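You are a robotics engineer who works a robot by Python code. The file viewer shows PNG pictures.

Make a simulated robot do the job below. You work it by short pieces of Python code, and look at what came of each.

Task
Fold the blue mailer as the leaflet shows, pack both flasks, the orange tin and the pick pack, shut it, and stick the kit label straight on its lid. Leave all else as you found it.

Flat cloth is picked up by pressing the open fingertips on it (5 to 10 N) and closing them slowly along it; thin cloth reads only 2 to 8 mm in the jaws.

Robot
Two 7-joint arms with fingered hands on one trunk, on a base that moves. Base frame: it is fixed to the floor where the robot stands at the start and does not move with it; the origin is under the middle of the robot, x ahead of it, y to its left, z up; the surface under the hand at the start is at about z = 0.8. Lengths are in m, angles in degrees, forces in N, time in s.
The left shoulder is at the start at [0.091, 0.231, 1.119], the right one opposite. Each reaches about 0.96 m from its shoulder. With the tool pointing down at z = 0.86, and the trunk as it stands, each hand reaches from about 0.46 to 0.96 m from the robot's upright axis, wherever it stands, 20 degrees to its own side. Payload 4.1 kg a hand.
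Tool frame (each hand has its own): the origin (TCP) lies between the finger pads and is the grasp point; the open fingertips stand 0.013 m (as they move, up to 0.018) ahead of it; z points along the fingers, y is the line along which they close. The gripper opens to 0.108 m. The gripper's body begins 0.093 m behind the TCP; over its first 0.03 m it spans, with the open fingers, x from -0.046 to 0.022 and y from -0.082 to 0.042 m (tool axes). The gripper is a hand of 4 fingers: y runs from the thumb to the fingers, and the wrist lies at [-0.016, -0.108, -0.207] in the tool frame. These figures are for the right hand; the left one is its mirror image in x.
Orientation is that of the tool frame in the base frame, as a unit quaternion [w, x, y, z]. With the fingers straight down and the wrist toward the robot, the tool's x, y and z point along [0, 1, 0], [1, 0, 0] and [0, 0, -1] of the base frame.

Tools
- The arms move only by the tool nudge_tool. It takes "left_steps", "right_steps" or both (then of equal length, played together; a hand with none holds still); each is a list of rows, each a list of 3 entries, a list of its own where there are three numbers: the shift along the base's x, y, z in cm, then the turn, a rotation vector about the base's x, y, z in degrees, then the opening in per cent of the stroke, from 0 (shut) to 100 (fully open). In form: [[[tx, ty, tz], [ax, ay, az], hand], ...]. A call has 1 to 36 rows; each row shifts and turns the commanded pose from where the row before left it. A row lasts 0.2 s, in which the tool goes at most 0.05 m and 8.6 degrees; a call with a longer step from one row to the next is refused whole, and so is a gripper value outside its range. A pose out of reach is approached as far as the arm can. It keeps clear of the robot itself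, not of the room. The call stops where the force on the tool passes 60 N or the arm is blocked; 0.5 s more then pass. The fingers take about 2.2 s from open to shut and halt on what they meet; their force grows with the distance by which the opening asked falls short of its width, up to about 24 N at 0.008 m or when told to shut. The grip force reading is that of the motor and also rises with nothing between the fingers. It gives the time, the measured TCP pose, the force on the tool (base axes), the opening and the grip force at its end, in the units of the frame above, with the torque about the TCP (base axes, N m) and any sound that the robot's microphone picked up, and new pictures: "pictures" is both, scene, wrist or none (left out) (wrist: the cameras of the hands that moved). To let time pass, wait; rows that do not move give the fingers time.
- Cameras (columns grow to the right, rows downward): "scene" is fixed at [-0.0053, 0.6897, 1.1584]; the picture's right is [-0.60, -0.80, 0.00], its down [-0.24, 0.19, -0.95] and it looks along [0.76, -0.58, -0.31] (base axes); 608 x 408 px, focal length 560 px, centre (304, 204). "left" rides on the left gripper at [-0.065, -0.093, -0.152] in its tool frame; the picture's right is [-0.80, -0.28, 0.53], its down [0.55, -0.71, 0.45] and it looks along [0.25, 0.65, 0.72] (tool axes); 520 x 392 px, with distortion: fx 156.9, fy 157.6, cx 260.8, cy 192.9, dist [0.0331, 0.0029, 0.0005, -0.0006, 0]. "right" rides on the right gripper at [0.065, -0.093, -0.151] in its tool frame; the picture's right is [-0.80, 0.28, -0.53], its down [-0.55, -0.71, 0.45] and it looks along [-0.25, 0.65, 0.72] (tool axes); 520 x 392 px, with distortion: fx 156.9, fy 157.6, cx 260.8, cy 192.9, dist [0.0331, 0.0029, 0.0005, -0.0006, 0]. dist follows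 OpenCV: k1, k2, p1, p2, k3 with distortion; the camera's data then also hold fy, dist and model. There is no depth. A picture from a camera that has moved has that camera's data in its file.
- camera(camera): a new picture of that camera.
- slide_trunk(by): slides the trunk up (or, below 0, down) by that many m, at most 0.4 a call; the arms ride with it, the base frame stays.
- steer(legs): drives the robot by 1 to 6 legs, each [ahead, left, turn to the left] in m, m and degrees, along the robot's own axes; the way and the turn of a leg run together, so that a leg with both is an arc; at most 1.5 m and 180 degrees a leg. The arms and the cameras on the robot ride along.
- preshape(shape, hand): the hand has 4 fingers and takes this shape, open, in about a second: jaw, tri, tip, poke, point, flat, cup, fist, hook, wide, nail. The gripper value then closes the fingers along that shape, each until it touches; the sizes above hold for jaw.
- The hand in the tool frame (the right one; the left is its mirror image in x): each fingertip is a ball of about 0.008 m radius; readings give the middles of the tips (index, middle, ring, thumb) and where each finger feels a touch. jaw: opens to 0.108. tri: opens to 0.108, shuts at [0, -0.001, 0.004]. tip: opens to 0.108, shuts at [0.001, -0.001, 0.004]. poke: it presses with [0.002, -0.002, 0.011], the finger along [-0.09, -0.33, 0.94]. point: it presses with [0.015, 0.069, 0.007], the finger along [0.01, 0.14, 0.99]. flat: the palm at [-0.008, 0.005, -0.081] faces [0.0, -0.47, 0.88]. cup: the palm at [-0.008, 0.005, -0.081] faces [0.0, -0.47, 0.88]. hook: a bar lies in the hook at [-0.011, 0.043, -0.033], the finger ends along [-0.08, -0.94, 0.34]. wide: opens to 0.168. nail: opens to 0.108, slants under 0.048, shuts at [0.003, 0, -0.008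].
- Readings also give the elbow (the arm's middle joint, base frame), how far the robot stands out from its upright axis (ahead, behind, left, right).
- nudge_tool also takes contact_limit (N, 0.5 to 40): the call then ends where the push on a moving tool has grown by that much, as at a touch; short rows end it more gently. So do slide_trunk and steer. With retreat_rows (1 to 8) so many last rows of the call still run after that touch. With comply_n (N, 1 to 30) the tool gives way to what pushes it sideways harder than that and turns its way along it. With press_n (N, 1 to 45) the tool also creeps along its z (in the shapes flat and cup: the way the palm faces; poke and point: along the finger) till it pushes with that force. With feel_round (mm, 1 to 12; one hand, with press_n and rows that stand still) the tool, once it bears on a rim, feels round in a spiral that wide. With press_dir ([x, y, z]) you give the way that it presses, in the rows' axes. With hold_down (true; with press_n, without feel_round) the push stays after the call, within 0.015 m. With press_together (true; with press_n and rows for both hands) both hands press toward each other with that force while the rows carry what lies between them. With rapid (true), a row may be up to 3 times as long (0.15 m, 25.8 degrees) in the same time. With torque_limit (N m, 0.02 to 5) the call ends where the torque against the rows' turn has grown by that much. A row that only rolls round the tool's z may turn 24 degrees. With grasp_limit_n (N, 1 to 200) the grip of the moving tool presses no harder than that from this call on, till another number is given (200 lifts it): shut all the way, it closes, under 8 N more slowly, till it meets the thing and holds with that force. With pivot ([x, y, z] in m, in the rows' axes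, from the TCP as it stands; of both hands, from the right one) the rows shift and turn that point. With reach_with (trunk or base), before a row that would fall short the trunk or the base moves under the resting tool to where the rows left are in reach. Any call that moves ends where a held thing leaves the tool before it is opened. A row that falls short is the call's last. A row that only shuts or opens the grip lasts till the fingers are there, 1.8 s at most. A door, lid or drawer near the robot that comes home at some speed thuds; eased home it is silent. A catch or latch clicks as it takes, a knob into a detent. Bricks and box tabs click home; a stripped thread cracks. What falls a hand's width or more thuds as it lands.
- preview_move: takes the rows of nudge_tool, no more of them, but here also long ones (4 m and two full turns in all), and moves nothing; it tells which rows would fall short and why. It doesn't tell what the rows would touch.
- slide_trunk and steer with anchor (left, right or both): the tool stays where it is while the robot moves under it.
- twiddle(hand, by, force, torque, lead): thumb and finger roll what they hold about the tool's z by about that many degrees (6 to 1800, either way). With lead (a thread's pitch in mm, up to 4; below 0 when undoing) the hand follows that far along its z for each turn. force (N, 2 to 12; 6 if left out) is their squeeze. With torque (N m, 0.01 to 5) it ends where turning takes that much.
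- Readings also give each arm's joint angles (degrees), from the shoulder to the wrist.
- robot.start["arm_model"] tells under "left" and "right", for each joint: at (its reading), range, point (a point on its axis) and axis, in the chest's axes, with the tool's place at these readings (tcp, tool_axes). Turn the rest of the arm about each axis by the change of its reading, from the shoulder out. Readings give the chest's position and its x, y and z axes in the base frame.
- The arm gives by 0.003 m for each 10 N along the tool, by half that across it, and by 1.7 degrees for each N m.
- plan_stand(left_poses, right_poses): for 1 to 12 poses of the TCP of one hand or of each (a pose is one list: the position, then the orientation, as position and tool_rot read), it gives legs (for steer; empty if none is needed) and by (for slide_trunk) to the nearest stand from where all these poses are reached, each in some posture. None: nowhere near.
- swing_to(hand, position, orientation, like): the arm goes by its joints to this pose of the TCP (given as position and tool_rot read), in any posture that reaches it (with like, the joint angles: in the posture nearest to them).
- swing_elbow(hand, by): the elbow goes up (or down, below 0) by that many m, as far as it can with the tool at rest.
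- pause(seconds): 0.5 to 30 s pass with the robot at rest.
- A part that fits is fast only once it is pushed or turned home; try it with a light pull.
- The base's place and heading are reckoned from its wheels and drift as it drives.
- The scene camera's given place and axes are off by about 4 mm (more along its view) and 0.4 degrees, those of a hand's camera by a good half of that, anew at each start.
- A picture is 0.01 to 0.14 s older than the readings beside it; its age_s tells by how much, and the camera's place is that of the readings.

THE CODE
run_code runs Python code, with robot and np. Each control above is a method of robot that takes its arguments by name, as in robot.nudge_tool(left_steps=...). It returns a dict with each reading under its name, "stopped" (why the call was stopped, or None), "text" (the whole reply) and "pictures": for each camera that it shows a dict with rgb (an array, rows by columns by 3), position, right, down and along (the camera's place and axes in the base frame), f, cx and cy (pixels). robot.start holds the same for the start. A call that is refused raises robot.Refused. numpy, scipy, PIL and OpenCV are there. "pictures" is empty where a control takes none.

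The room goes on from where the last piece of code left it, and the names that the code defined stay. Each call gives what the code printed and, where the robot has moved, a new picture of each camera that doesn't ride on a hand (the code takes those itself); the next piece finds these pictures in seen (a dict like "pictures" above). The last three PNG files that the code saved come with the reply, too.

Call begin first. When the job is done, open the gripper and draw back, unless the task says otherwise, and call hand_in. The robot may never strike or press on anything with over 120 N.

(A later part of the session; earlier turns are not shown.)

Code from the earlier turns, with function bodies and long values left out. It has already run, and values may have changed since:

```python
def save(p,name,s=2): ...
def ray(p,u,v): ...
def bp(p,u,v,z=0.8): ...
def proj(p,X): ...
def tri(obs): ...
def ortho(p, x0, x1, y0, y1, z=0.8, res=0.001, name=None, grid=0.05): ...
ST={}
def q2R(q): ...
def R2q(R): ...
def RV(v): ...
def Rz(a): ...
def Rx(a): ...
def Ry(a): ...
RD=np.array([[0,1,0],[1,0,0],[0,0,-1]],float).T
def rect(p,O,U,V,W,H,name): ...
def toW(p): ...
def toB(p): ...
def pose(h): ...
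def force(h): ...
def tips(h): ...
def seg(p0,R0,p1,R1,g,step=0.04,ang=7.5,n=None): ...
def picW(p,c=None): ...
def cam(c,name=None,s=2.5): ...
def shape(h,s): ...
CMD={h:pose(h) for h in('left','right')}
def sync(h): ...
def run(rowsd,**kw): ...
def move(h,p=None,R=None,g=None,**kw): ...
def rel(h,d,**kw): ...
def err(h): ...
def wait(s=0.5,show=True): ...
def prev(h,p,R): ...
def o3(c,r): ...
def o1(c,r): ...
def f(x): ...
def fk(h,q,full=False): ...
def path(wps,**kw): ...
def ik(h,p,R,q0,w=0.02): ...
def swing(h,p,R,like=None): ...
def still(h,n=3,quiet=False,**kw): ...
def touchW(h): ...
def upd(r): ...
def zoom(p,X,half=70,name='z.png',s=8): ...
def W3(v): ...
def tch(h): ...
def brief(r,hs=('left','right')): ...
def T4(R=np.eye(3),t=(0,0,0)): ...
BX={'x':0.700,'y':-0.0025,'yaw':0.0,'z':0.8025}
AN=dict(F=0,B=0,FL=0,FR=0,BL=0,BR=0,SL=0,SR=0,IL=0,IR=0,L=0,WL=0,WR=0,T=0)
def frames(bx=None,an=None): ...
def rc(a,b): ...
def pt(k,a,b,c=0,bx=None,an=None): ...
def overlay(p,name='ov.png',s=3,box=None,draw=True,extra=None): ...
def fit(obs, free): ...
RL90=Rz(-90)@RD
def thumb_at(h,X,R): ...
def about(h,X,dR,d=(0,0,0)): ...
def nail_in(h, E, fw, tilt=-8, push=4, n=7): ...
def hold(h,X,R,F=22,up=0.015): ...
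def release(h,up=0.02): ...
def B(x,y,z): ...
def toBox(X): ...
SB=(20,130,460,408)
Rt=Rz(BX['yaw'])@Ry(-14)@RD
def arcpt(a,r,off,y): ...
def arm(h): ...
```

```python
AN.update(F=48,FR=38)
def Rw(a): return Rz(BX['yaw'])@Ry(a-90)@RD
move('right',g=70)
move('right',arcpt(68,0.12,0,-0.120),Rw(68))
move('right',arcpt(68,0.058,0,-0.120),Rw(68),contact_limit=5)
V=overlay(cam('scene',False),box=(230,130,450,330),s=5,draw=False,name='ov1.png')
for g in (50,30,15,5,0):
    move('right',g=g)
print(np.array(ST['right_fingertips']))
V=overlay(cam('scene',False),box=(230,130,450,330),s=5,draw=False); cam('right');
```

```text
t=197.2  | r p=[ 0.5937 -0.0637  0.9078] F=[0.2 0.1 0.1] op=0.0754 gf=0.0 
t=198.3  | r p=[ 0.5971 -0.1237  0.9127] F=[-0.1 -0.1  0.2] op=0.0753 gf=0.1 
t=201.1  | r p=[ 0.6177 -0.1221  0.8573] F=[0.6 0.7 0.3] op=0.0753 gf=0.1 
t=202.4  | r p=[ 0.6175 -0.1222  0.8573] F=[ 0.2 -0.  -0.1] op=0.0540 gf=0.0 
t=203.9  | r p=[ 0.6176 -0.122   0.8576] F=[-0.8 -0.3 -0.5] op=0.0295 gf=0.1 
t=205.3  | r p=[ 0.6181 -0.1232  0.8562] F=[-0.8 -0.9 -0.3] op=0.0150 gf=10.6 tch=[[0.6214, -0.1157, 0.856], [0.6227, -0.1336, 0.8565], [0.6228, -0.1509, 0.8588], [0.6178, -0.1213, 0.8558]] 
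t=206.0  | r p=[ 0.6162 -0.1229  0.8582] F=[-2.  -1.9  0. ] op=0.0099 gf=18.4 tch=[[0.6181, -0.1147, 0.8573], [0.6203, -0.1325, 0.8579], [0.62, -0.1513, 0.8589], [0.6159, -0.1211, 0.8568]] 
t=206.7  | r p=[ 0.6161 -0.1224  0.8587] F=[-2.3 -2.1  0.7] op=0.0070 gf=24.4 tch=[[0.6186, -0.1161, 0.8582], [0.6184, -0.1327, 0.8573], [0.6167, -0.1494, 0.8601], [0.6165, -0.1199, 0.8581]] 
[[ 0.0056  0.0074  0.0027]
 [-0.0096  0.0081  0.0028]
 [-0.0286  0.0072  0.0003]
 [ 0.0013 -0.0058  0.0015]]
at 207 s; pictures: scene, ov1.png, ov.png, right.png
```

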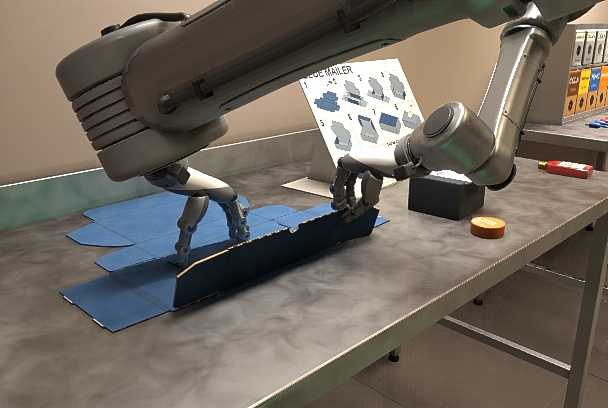

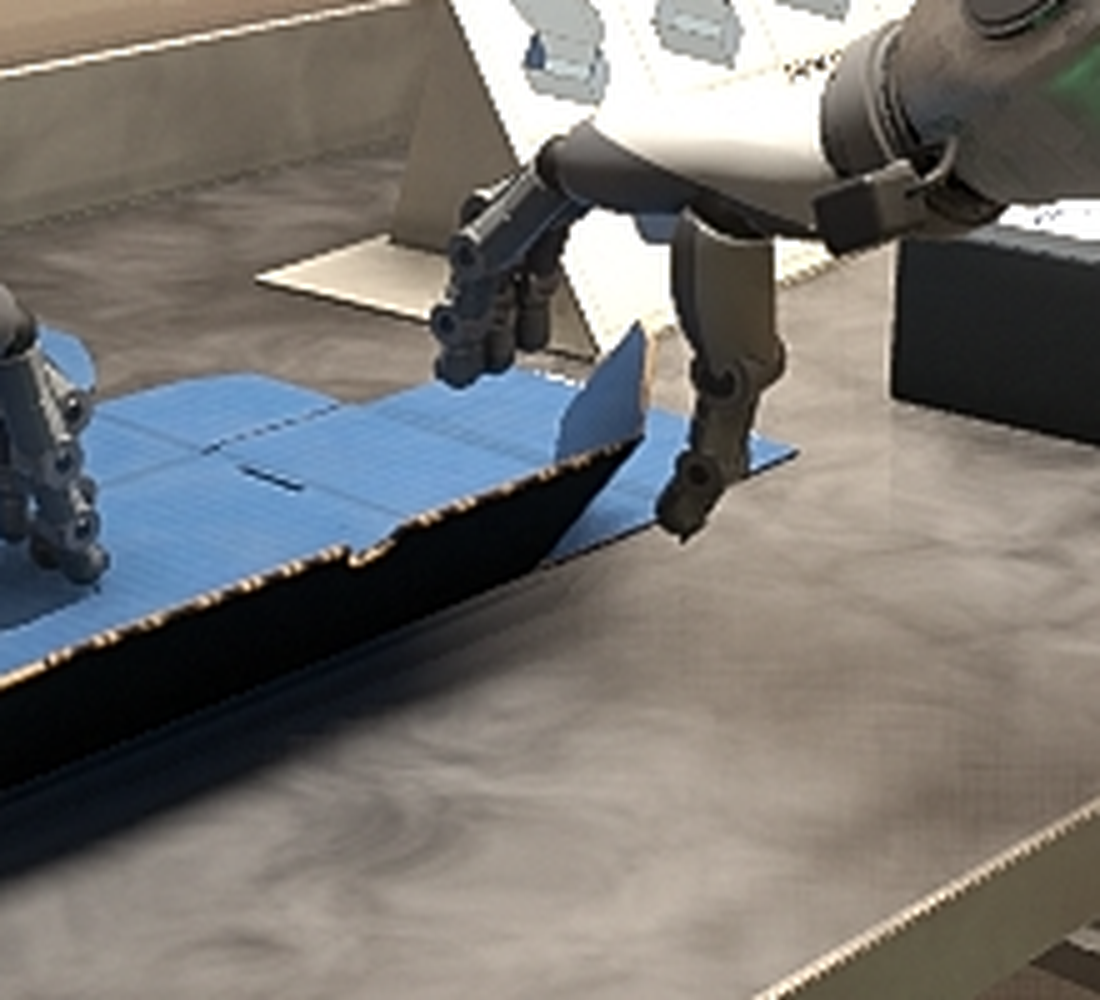

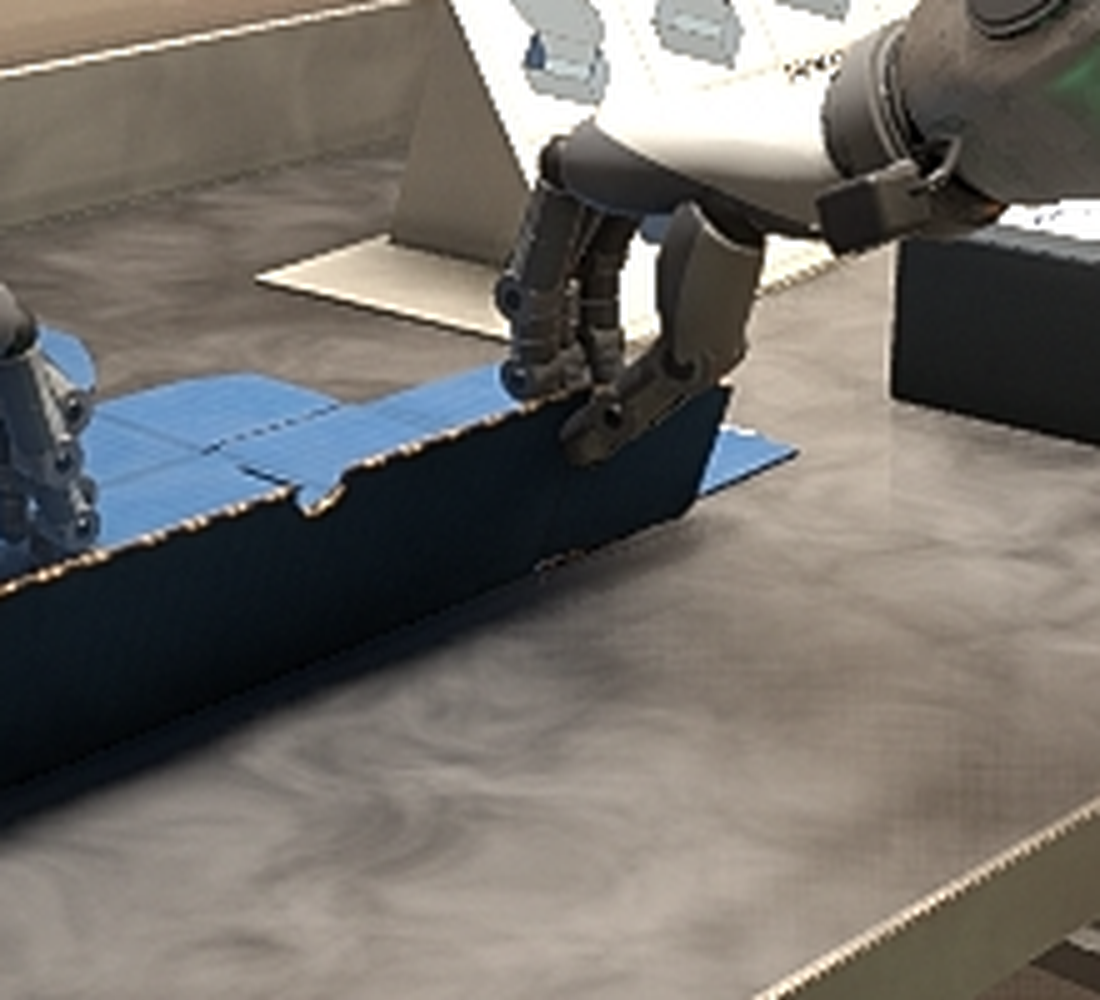

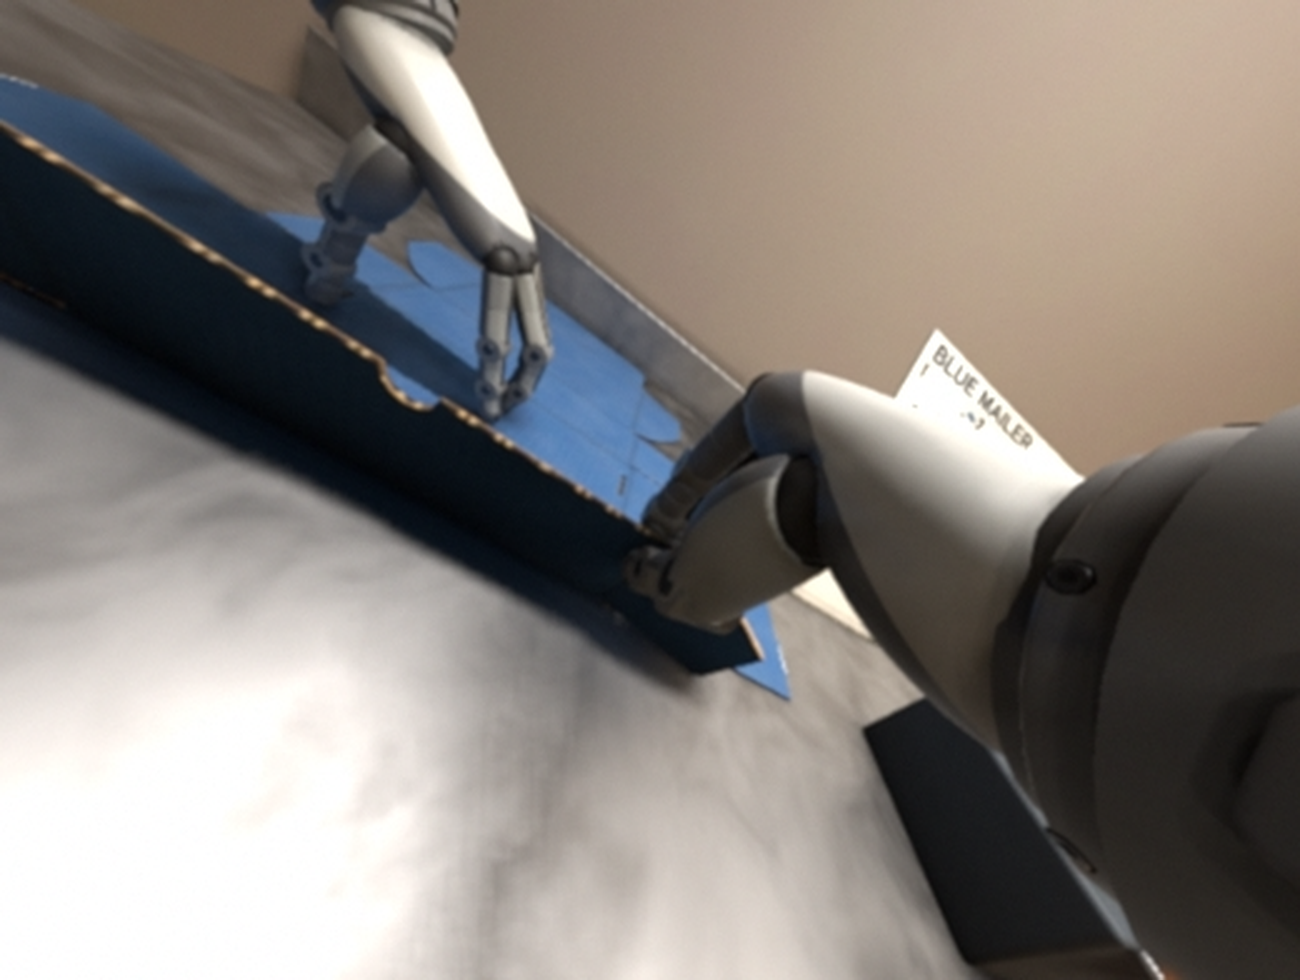

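```python
release('left',0.10)
def carry(h,x,y,yaw,dz=0.0,**kw):
    p,R=CMD[h]; D=Rz(yaw-BX['yaw']); c0=np.array([BX['x'],BX['y'],0]); c1=np.array([x,y,dz])
    r=move(h,c1+D@(p-c0),D@R,step=0.012,ang=2,**kw); BX.update(x=x,y=y,yaw=yaw); return r
carry('right',0.62,0.015,0)
arm('right')
AN.update(F=70,FR=-10)
V=overlay(cam('scene',False),box=SB,s=3.4)
```

```text
t=210.7  | r p=[ 0.5155 -0.1041  0.8575] F=[-0.3  0.4  1.3] op=0.0027 gf=24.4 tch=[[0.5177, -0.0929, 0.8547], [0.5184, -0.1128, 0.8523], [0.5141, -0.1313, 0.856], [0.5143, -0.1014, 0.856]] 
right [72.4, 41.9, -123.1, 130.2, -7.1, -95.2, 133.9] elbow [ 0.426  -0.4047  1.1687] wrist [ 0.3345 -0.1209  1.0111]
at 211 s; pictures: scene, ov.png
```

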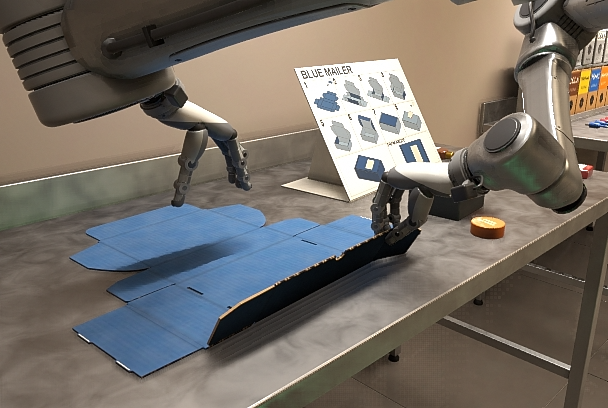

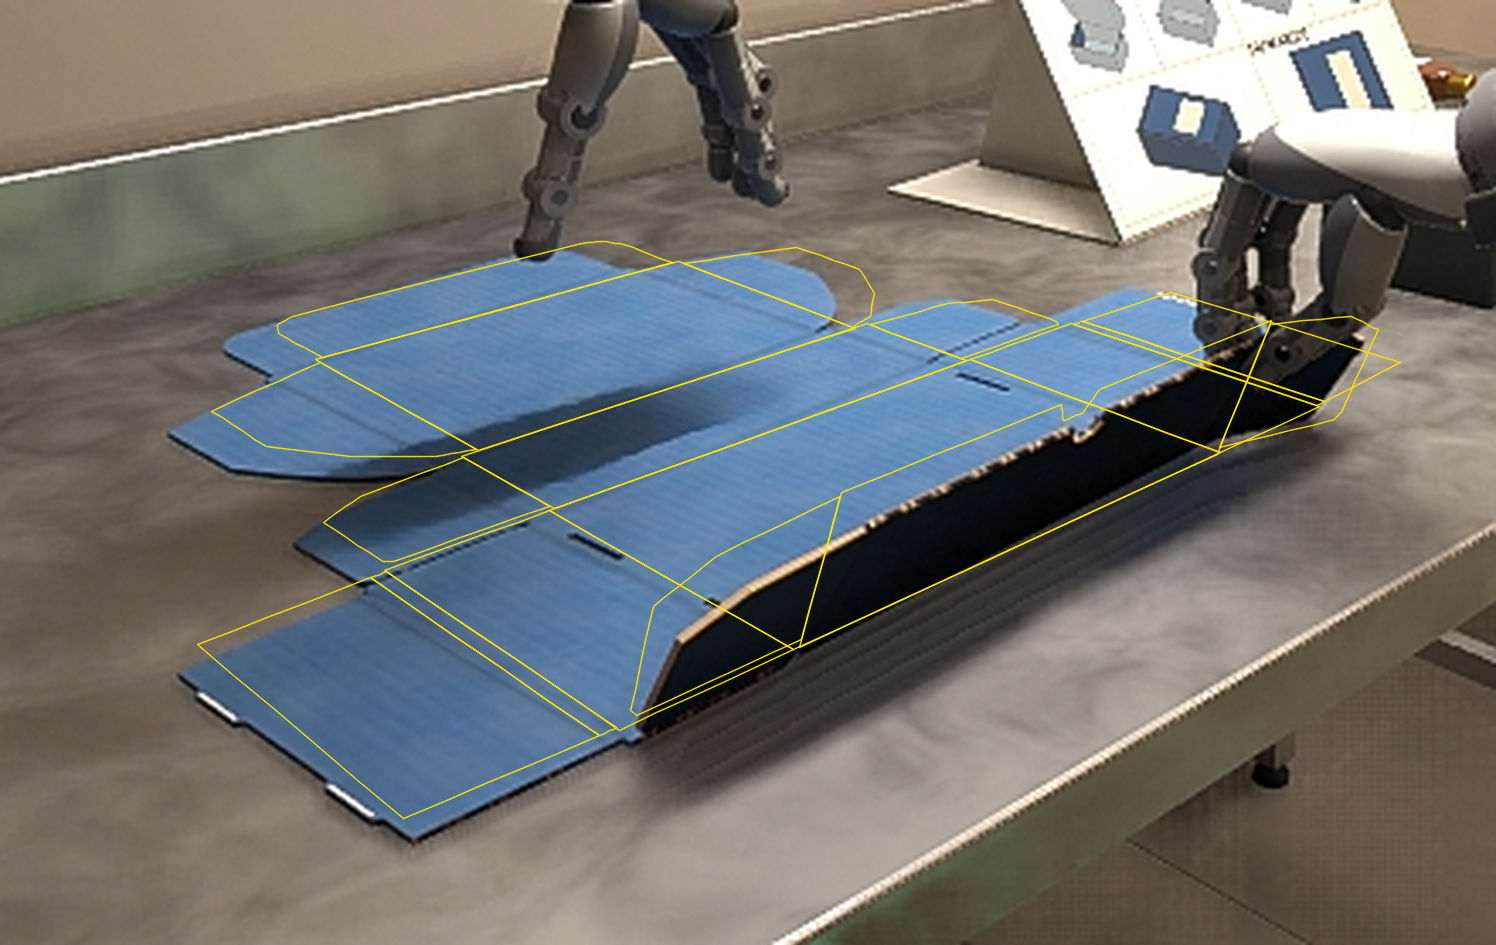

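```python
BX['pitch']=0
fit([(V,'WL',.067,-.13,166,434),(V,'BL',.076,-.057,293,544),(V,'base',.081,-.123,930,361),(V,'base',.081,.123,528,522),(V,'WL',.067,-.072,232,467)],['x','y','yaw'])
c=B(0.122,0.04,0); Rh=Rz(BX['yaw'])@Rx(-1.2)@RL90
move('left',[c[0],c[1],0.86],Rh)
r=upd(robot.swing_elbow(hand='left',by=0.2)); brief(r,('left',)); arm('left')
hold('left',c,Rh,20)
arm('left')
V=overlay(cam('scene',False),box=(0,60,460,408),s=3,draw=False)
```

```text
{'x': 623.0, 'y': 24.6, 'yaw': 3.3} res [-0.4 -0.9  0.4 -0.6  0.8  0.6  1.   0.2 -1.8 -0.3]
t=211.8  | l p=[0.7429 0.0714 0.8604] F=[ 0.4 -0.1  0. ] op=0.1066 gf=0.1 
t=213.5  | l p=[0.7425 0.072  0.8621] F=[-0.7 -0.3  0.1] op=0.1066 gf=0.0 ['left hand out of reach, approached as far as the arm can: row 1']
left [89.6, 27.9, -112.6, 51.7, 163.2, -46.1, -80.2] elbow [0.4766 0.275  1.2481] wrist [0.7494 0.1849 1.0669]
t=217.8  | l p=[0.7438 0.0703 0.8135] F=[-2.8  2.1 16.7] op=0.1054 gf=0.1 tch=[None, [0.7592, 0.0058, 0.8032], None, [0.7471, 0.1346, 0.8034]] 
left [79.3, 26.4, -97.8, 46.6, 146.0, -48.1, -77.3] elbow [0.468  0.2844 1.188 ] wrist [0.7499 0.1908 1.0198]
at 218 s; pictures: scene, ov.png
```

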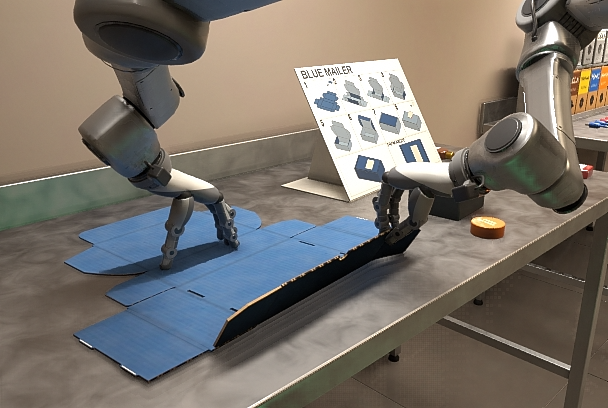

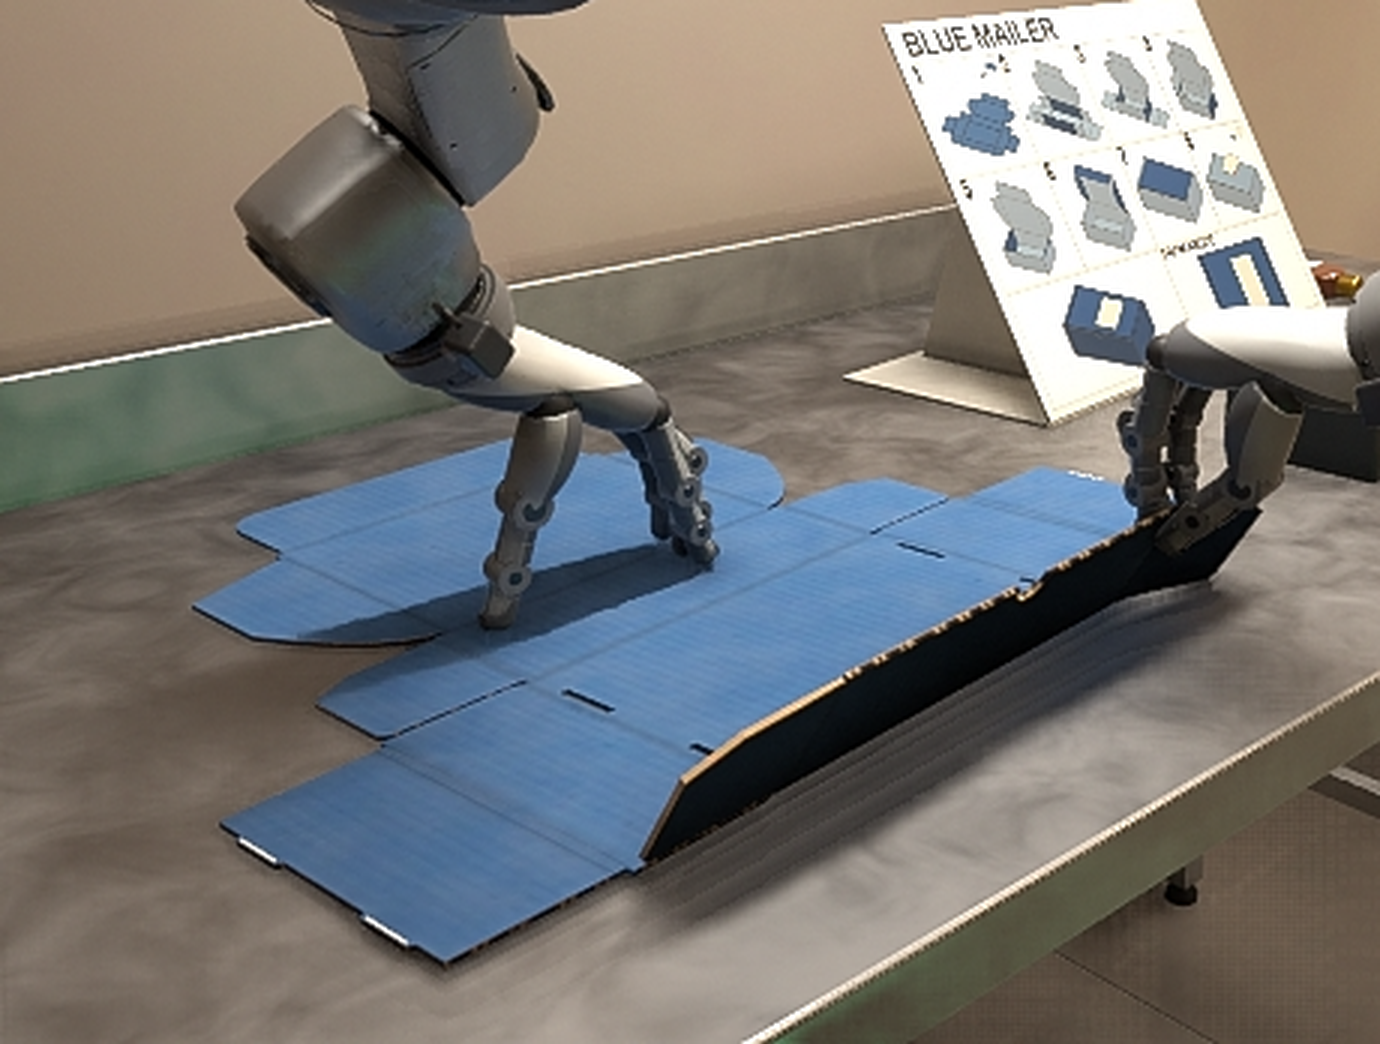

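```python
fit([(V,'WL',.067,-.13,192,606),(V,'BL',.076,-.057,316,704),(V,'base',.081,-.123,872,533),(V,'base',.081,.123,525,683),(V,'WL',.067,-.072,250,638),(V,'IL',.071,-.0755,220,824)],['x','y','yaw'])
H=B(0.081,0,0.0015); ax=Rz(BX['yaw'])@np.array([0,1,0])
def rot_about(h,H,ax,deg,n=None,frac=1.0,**kw):
    p,R=CMD[h]; n=n or max(1,int(abs(deg)/3)); w=[]
    for k in range(1,n+1):
        w.append((H+RV(ax*deg*k/n)@(p-H),RV(ax*deg*frac*k/n)@R))
    return path({h:w},**kw)
for i in range(3):
    r=rot_about('right',H,ax,15,contact_limit=10)
    if r['stopped']: break
arm('right')
V=overlay(cam('scene',False),box=(0,0,560,408),s=2.6,draw=False)
```

```text
{'x': 617.6, 'y': 28.2, 'yaw': 5.6} res [-1.2 -0.2 -0.  -0.1  1.   0.3  1.4 -0.2 -0.8 -0.6 -0.3 -0.3]
t=220.6  | r p=[ 0.5344 -0.1028  0.9062] F=[ 1.7  1.1 -1.6] op=0.0009 gf=24.3 tch=[[0.5369, -0.0944, 0.9024], [0.5373, -0.1106, 0.902], None, [0.5332, -0.1009, 0.9066]] 
t=223.2  | r p=[ 0.5653 -0.1005  0.9469] F=[ 1.6 -2.4 -1.9] op=0.0011 gf=24.5 tch=[[0.5663, -0.0924, 0.9427], [0.567, -0.1095, 0.9411], [0.5622, -0.1267, 0.9462], [0.5638, -0.099, 0.947]] 
t=226.6  | r p=[ 0.6071 -0.0969  0.9794] F=[ 0.  -2.7 -2.1] op=0.0007 gf=23.9 tch=[[0.6078, -0.0901, 0.9743], [0.6076, -0.1052, 0.9735], [0.6057, -0.1239, 0.9799], [0.6062, -0.0956, 0.9792]] 
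right [98.8, 45.7, -105.8, 110.9, 79.2, -61.3, 86.2] elbow [ 0.4368 -0.3692  1.3642] wrist [ 0.5836 -0.0955  1.2165]
at 227 s; pictures: scene, ov.png
```

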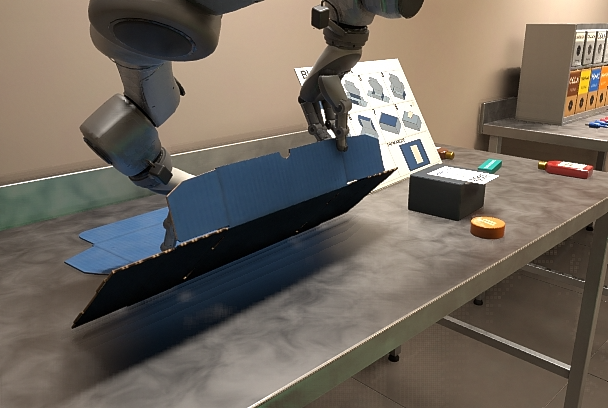

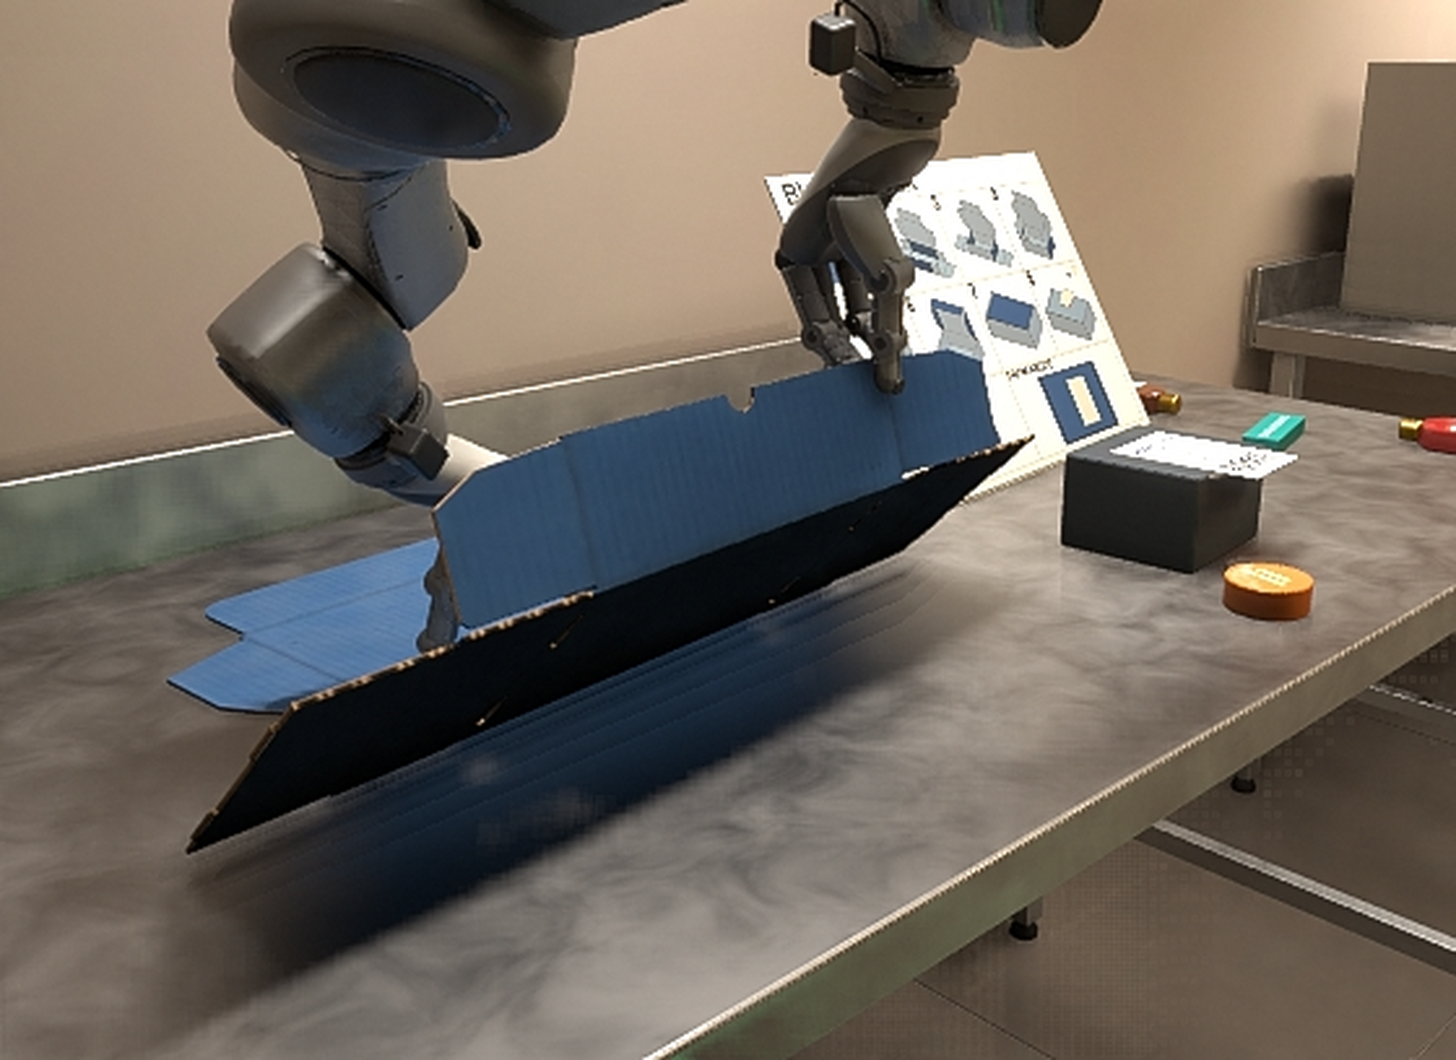

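```python
r=rot_about('right',H,ax,9,contact_limit=6)
V=overlay(cam('scene',False),box=(0,0,560,408),s=2.6,draw=False,name='ov1.png')
wait(6)
r=rot_about('right',H,ax,-24)
release('left',0.03)
move('left',[0.70,0.30,1.0])
r=rot_about('right',H,ax,-30)
rel('right',[0,0,-0.004])
AN.update(B=30,F=55)
V=overlay(cam('scene',False),box=(0,60,460,408),s=3,draw=True)
```

```text
t=230.5  | r p=[ 0.6379 -0.0927  0.9909] F=[ 0.5 -1.9 -2. ] op=0.0020 gf=23.7 tch=[[0.6376, -0.0851, 0.985], [0.6374, -0.1025, 0.9866], [0.6356, -0.119, 0.9922], [0.6384, -0.0902, 0.9907]] 
t=237.7  | l p=[0.7446 0.0713 0.8154] F=[-0.2 -0.3 18.9] op=0.1014 gf=0.1 tch=[None, [0.7555, 0.0077, 0.8039], None, [0.746, 0.1383, 0.8045]] | r p=[ 0.6377 -0.0924  0.9909] F=[ 0.1 -1.2 -2.2] op=0.0009 gf=24.4 tch=[[0.6384, -0.0856, 0.986], [0.6368, -0.1019, 0.9839], [0.6358, -0.1178, 0.9928], [0.6369, -0.0907, 0.9903]] 
t=239.9  | r p=[ 0.5679 -0.1004  0.9492] F=[ 1.1 -2.7 -0.4] op=0.0015 gf=24.1 tch=[[0.5703, -0.0918, 0.9448], [0.5688, -0.1097, 0.9435], [0.566, -0.1273, 0.9477], [0.5689, -0.0978, 0.9488]] 
t=243.8  | l p=[0.7008 0.3035 1.0018] F=[-0.6 -0.7  0.5] op=0.1048 gf=0.1 
t=246.3  | r p=[ 0.5135 -0.1025  0.861 ] F=[-0.5  1.2  4.5] op=0.0016 gf=23.9 tch=[[0.5168, -0.0948, 0.8589], [0.5184, -0.1117, 0.8574], [0.5144, -0.1288, 0.8591], [0.5142, -0.1001, 0.8596]] 
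t=247.1  | r p=[ 0.5141 -0.1012  0.8577] F=[-1.4  0.3  9.3] op=0.0020 gf=24.3 tch=[[0.5187, -0.0932, 0.8556], [0.5187, -0.1102, 0.854], [0.517, -0.1279, 0.8561], [0.5144, -0.0983, 0.8561]]
at 247 s; pictures: scene, ov1.png, ov.png
```

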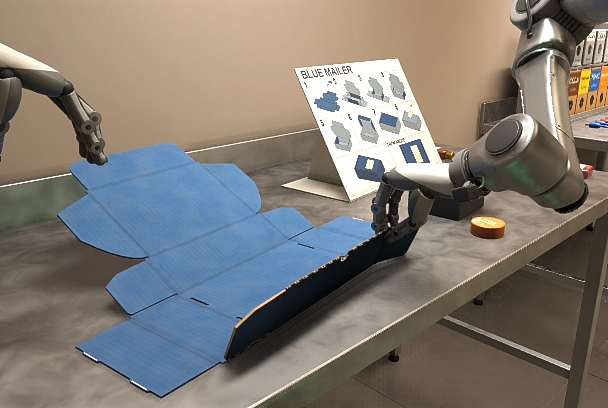

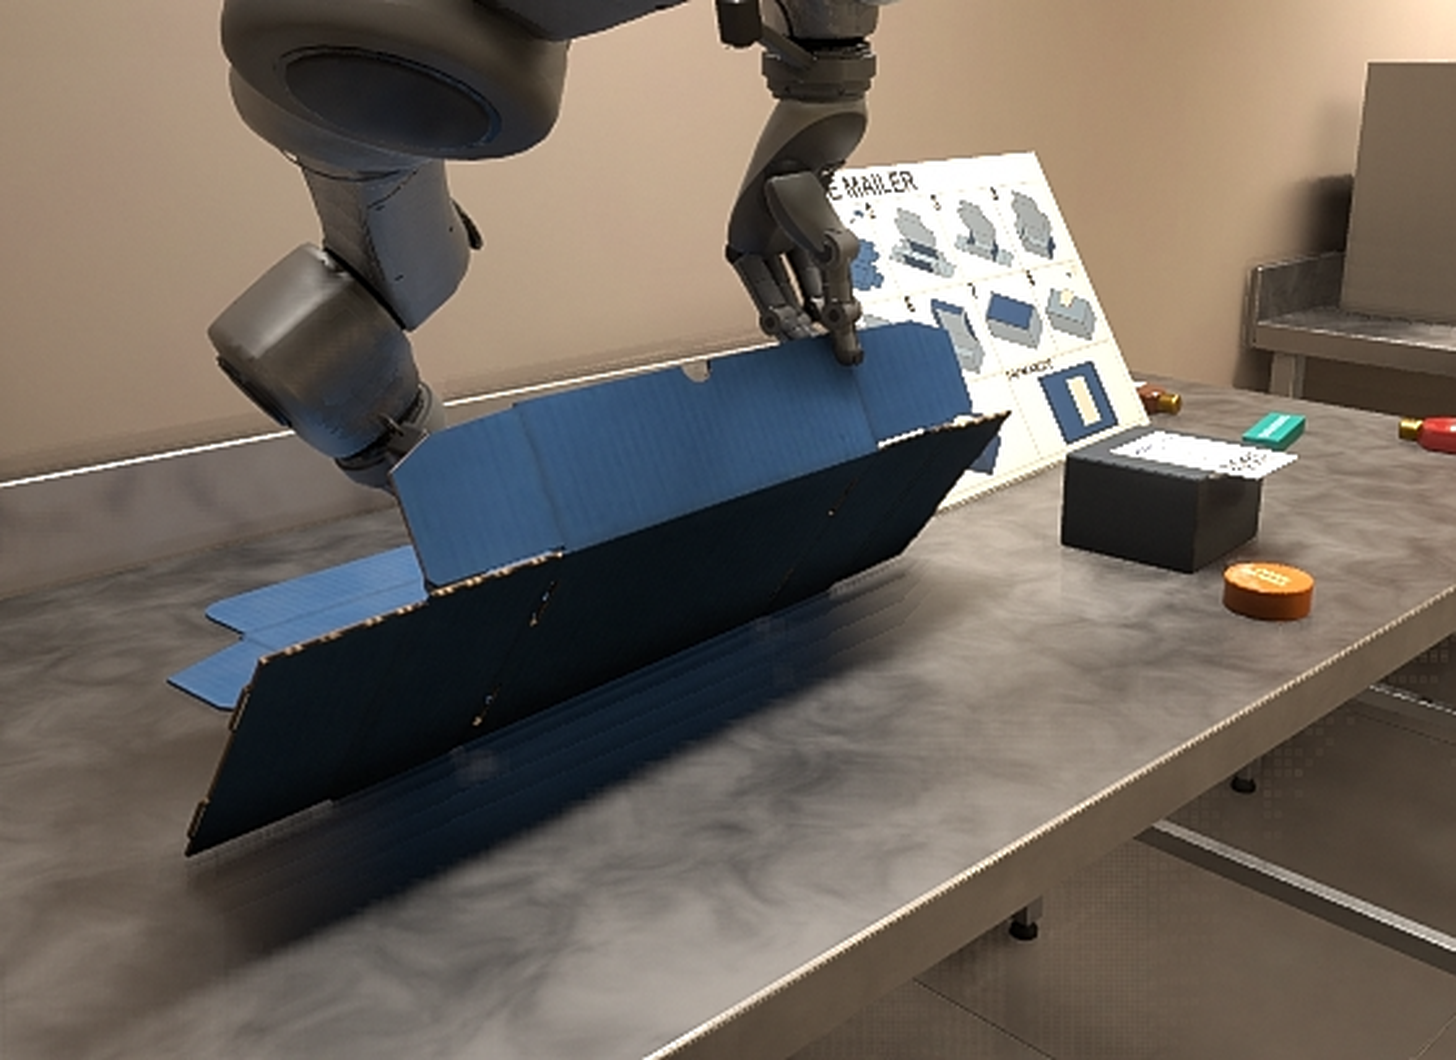

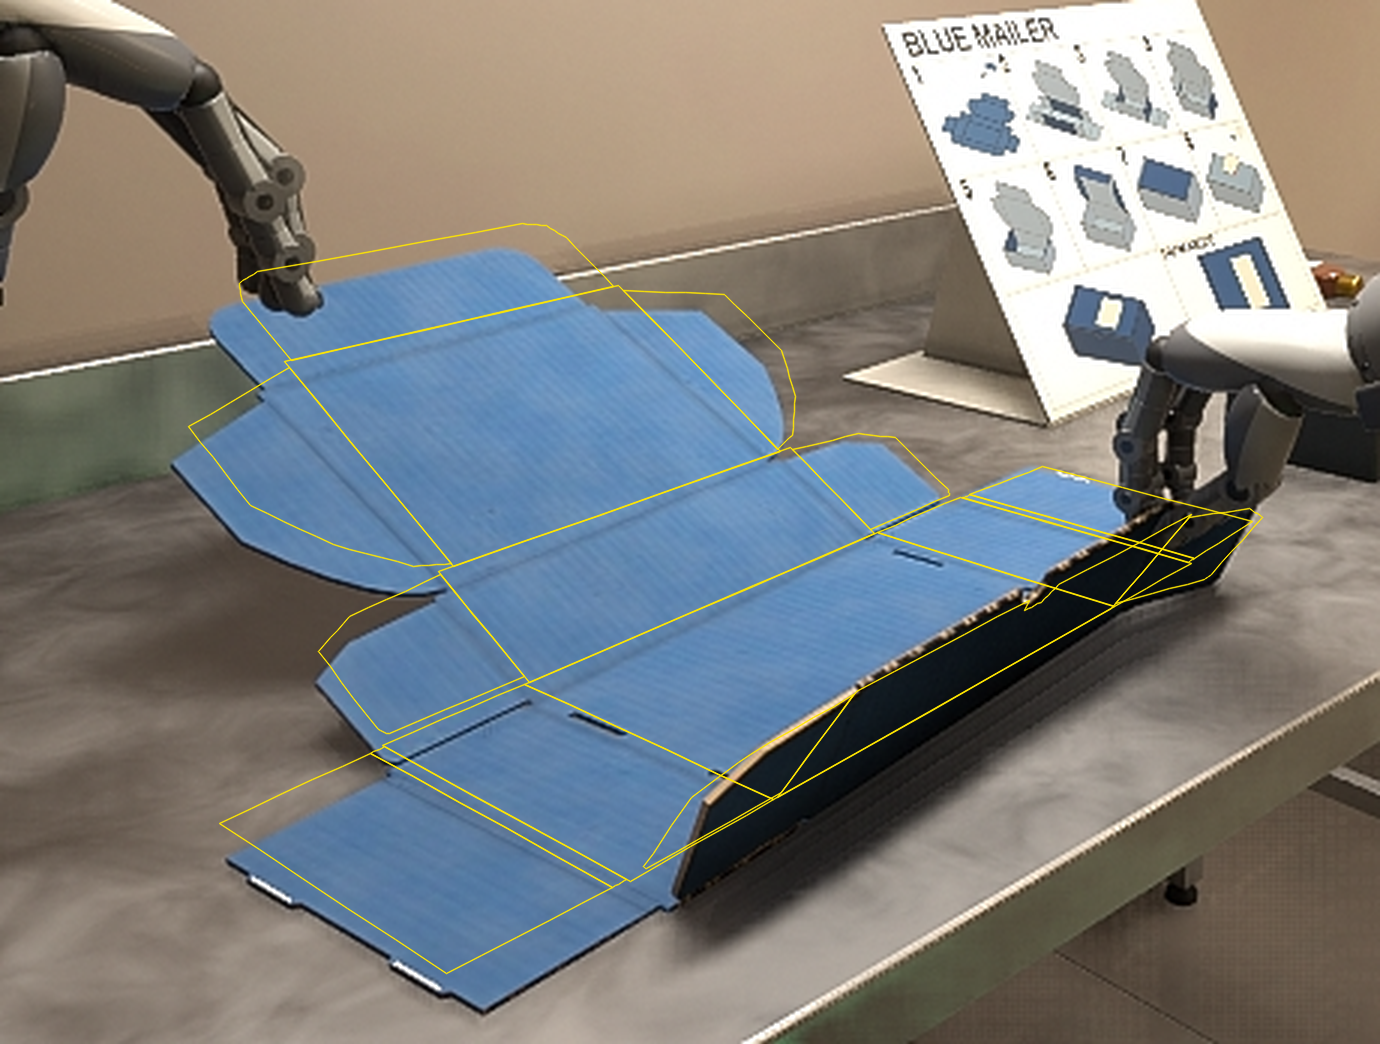

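```python
fit([(V,'WL',.067,-.13,171,465),(V,'BL',.076,-.057,315,684),(V,'base',.081,-.123,872,537),(V,'base',.081,.123,530,703),(V,'IL',.071,.0755,484,1009),(V,'IL',.071,-.0755,226,860),(V,'FL',.076,.057,706,803),(V,'IR',.071,.0755,1041,468)],['x','y','yaw','B','L','F'])
rel('right',[0,0,0.003])
carry('right',0.63,0.03,-1.0)
V=overlay(cam('scene',False),box=(0,60,460,408),s=3,draw=True)
```

```text
{'x': 603.3, 'y': 34.9, 'yaw': 7.9, 'B': 24.6, 'L': 2.9, 'F': 65.3} res [-0.2 -0.   0.5  0.1  0.4  2.1  1.7 -0.  -1.5  0.5  0.1 -0.9  0.8 -0.8 -2.   1.3]
t=247.8  | r p=[ 0.5136 -0.1015  0.8589] F=[-0.4  0.6  4.2] op=0.0020 gf=23.6 tch=[[0.5184, -0.0942, 0.8563], [0.5185, -0.1104, 0.8555], [0.5158, -0.1279, 0.8569], [0.5146, -0.0978, 0.8585]] 
t=249.3  | r p=[ 0.5201 -0.0919  0.8597] F=[-0.6 -0.8  2.3] op=0.0015 gf=24.0 tch=[[0.5244, -0.0861, 0.8576], [0.5244, -0.1023, 0.8554], [0.5222, -0.1202, 0.8577], [0.5212, -0.089, 0.8588]]
at 249 s; pictures: scene, ov.png
```

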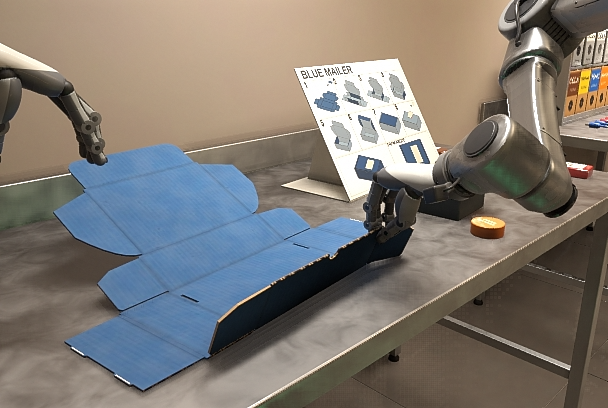

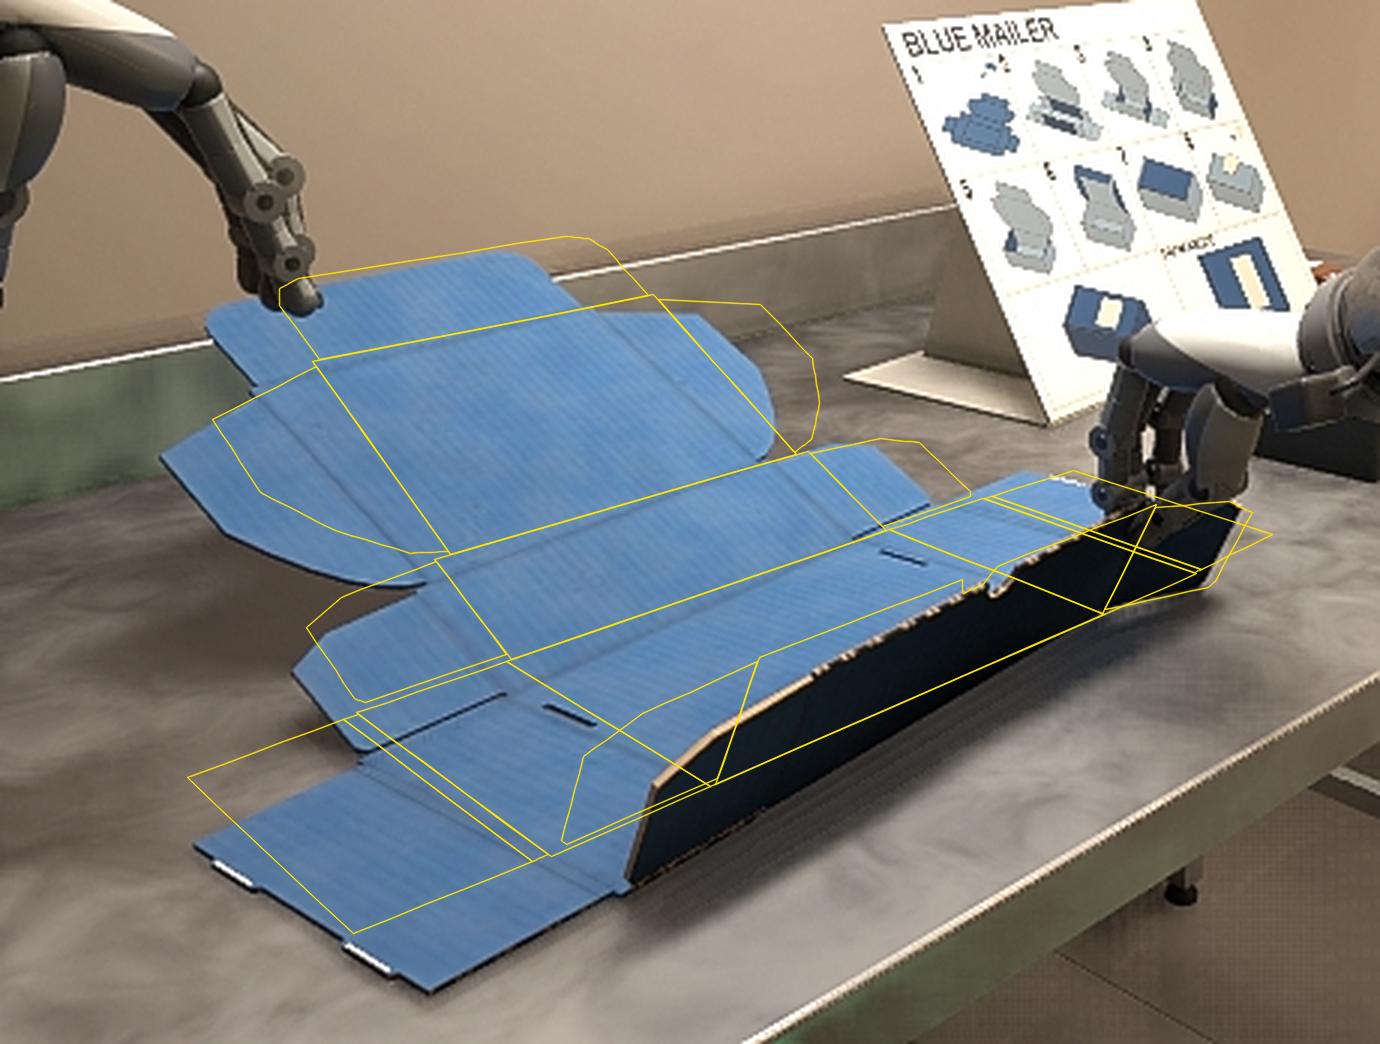

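```python
fit([(V,'WL',.067,-.13,160,457),(V,'BL',.076,-.057,292,673),(V,'base',.081,-.123,853,538),(V,'base',.081,.123,506,694),(V,'IL',.071,.0755,430,990),(V,'IL',.071,-.0755,193,846),(V,'FL',.076,.057,655,786),(V,'IR',.071,.0755,1026,471)],['x','y','yaw','B','L','F'])
c=B(0.035,0.055,0); Rh=Rz(BX['yaw'])@Rx(-1.2)@RL90
move('left',[c[0],c[1],0.93],Rh)
hold('left',c,Rh,20)
move('right',g=60)
rel('right',-CMD['right'][1][:,2]*0.06)
AN.update(F=48,FR=10)
V=overlay(cam('scene',False),box=(0,60,460,408),s=3,draw=True)
```

```text
{'x': 616.9, 'y': 39.8, 'yaw': 6.6, 'B': 24.1, 'L': 3.4, 'F': 67.5} res [-1.2 -0.2 -0.1  0.1  1.1  0.4  0.9 -0.2 -0.4  1.2  0.4 -1.7  0.1 -0.1 -0.8 -0.3]
t=251.8  | l p=[0.6462 0.1    0.9313] F=[-1.2  0.7 -0.7] op=0.1048 gf=0.1 
t=256.4  | l p=[0.6475 0.0992 0.8128] F=[-2.1  2.  16.1] op=0.1044 gf=0.0 tch=[None, [0.66, 0.037, 0.8025], None, [0.6475, 0.1638, 0.8024]] 
t=259.4  | r p=[ 0.5198 -0.0925  0.8602] F=[-0.  -0.1 -0.4] op=0.0647 gf=0.1 
t=260.2  | r p=[ 0.4981 -0.0881  0.9166] F=[ 0.5 -0.8 -0.6] op=0.0647 gf=0.1
at 260 s; pictures: scene, ov.png
```

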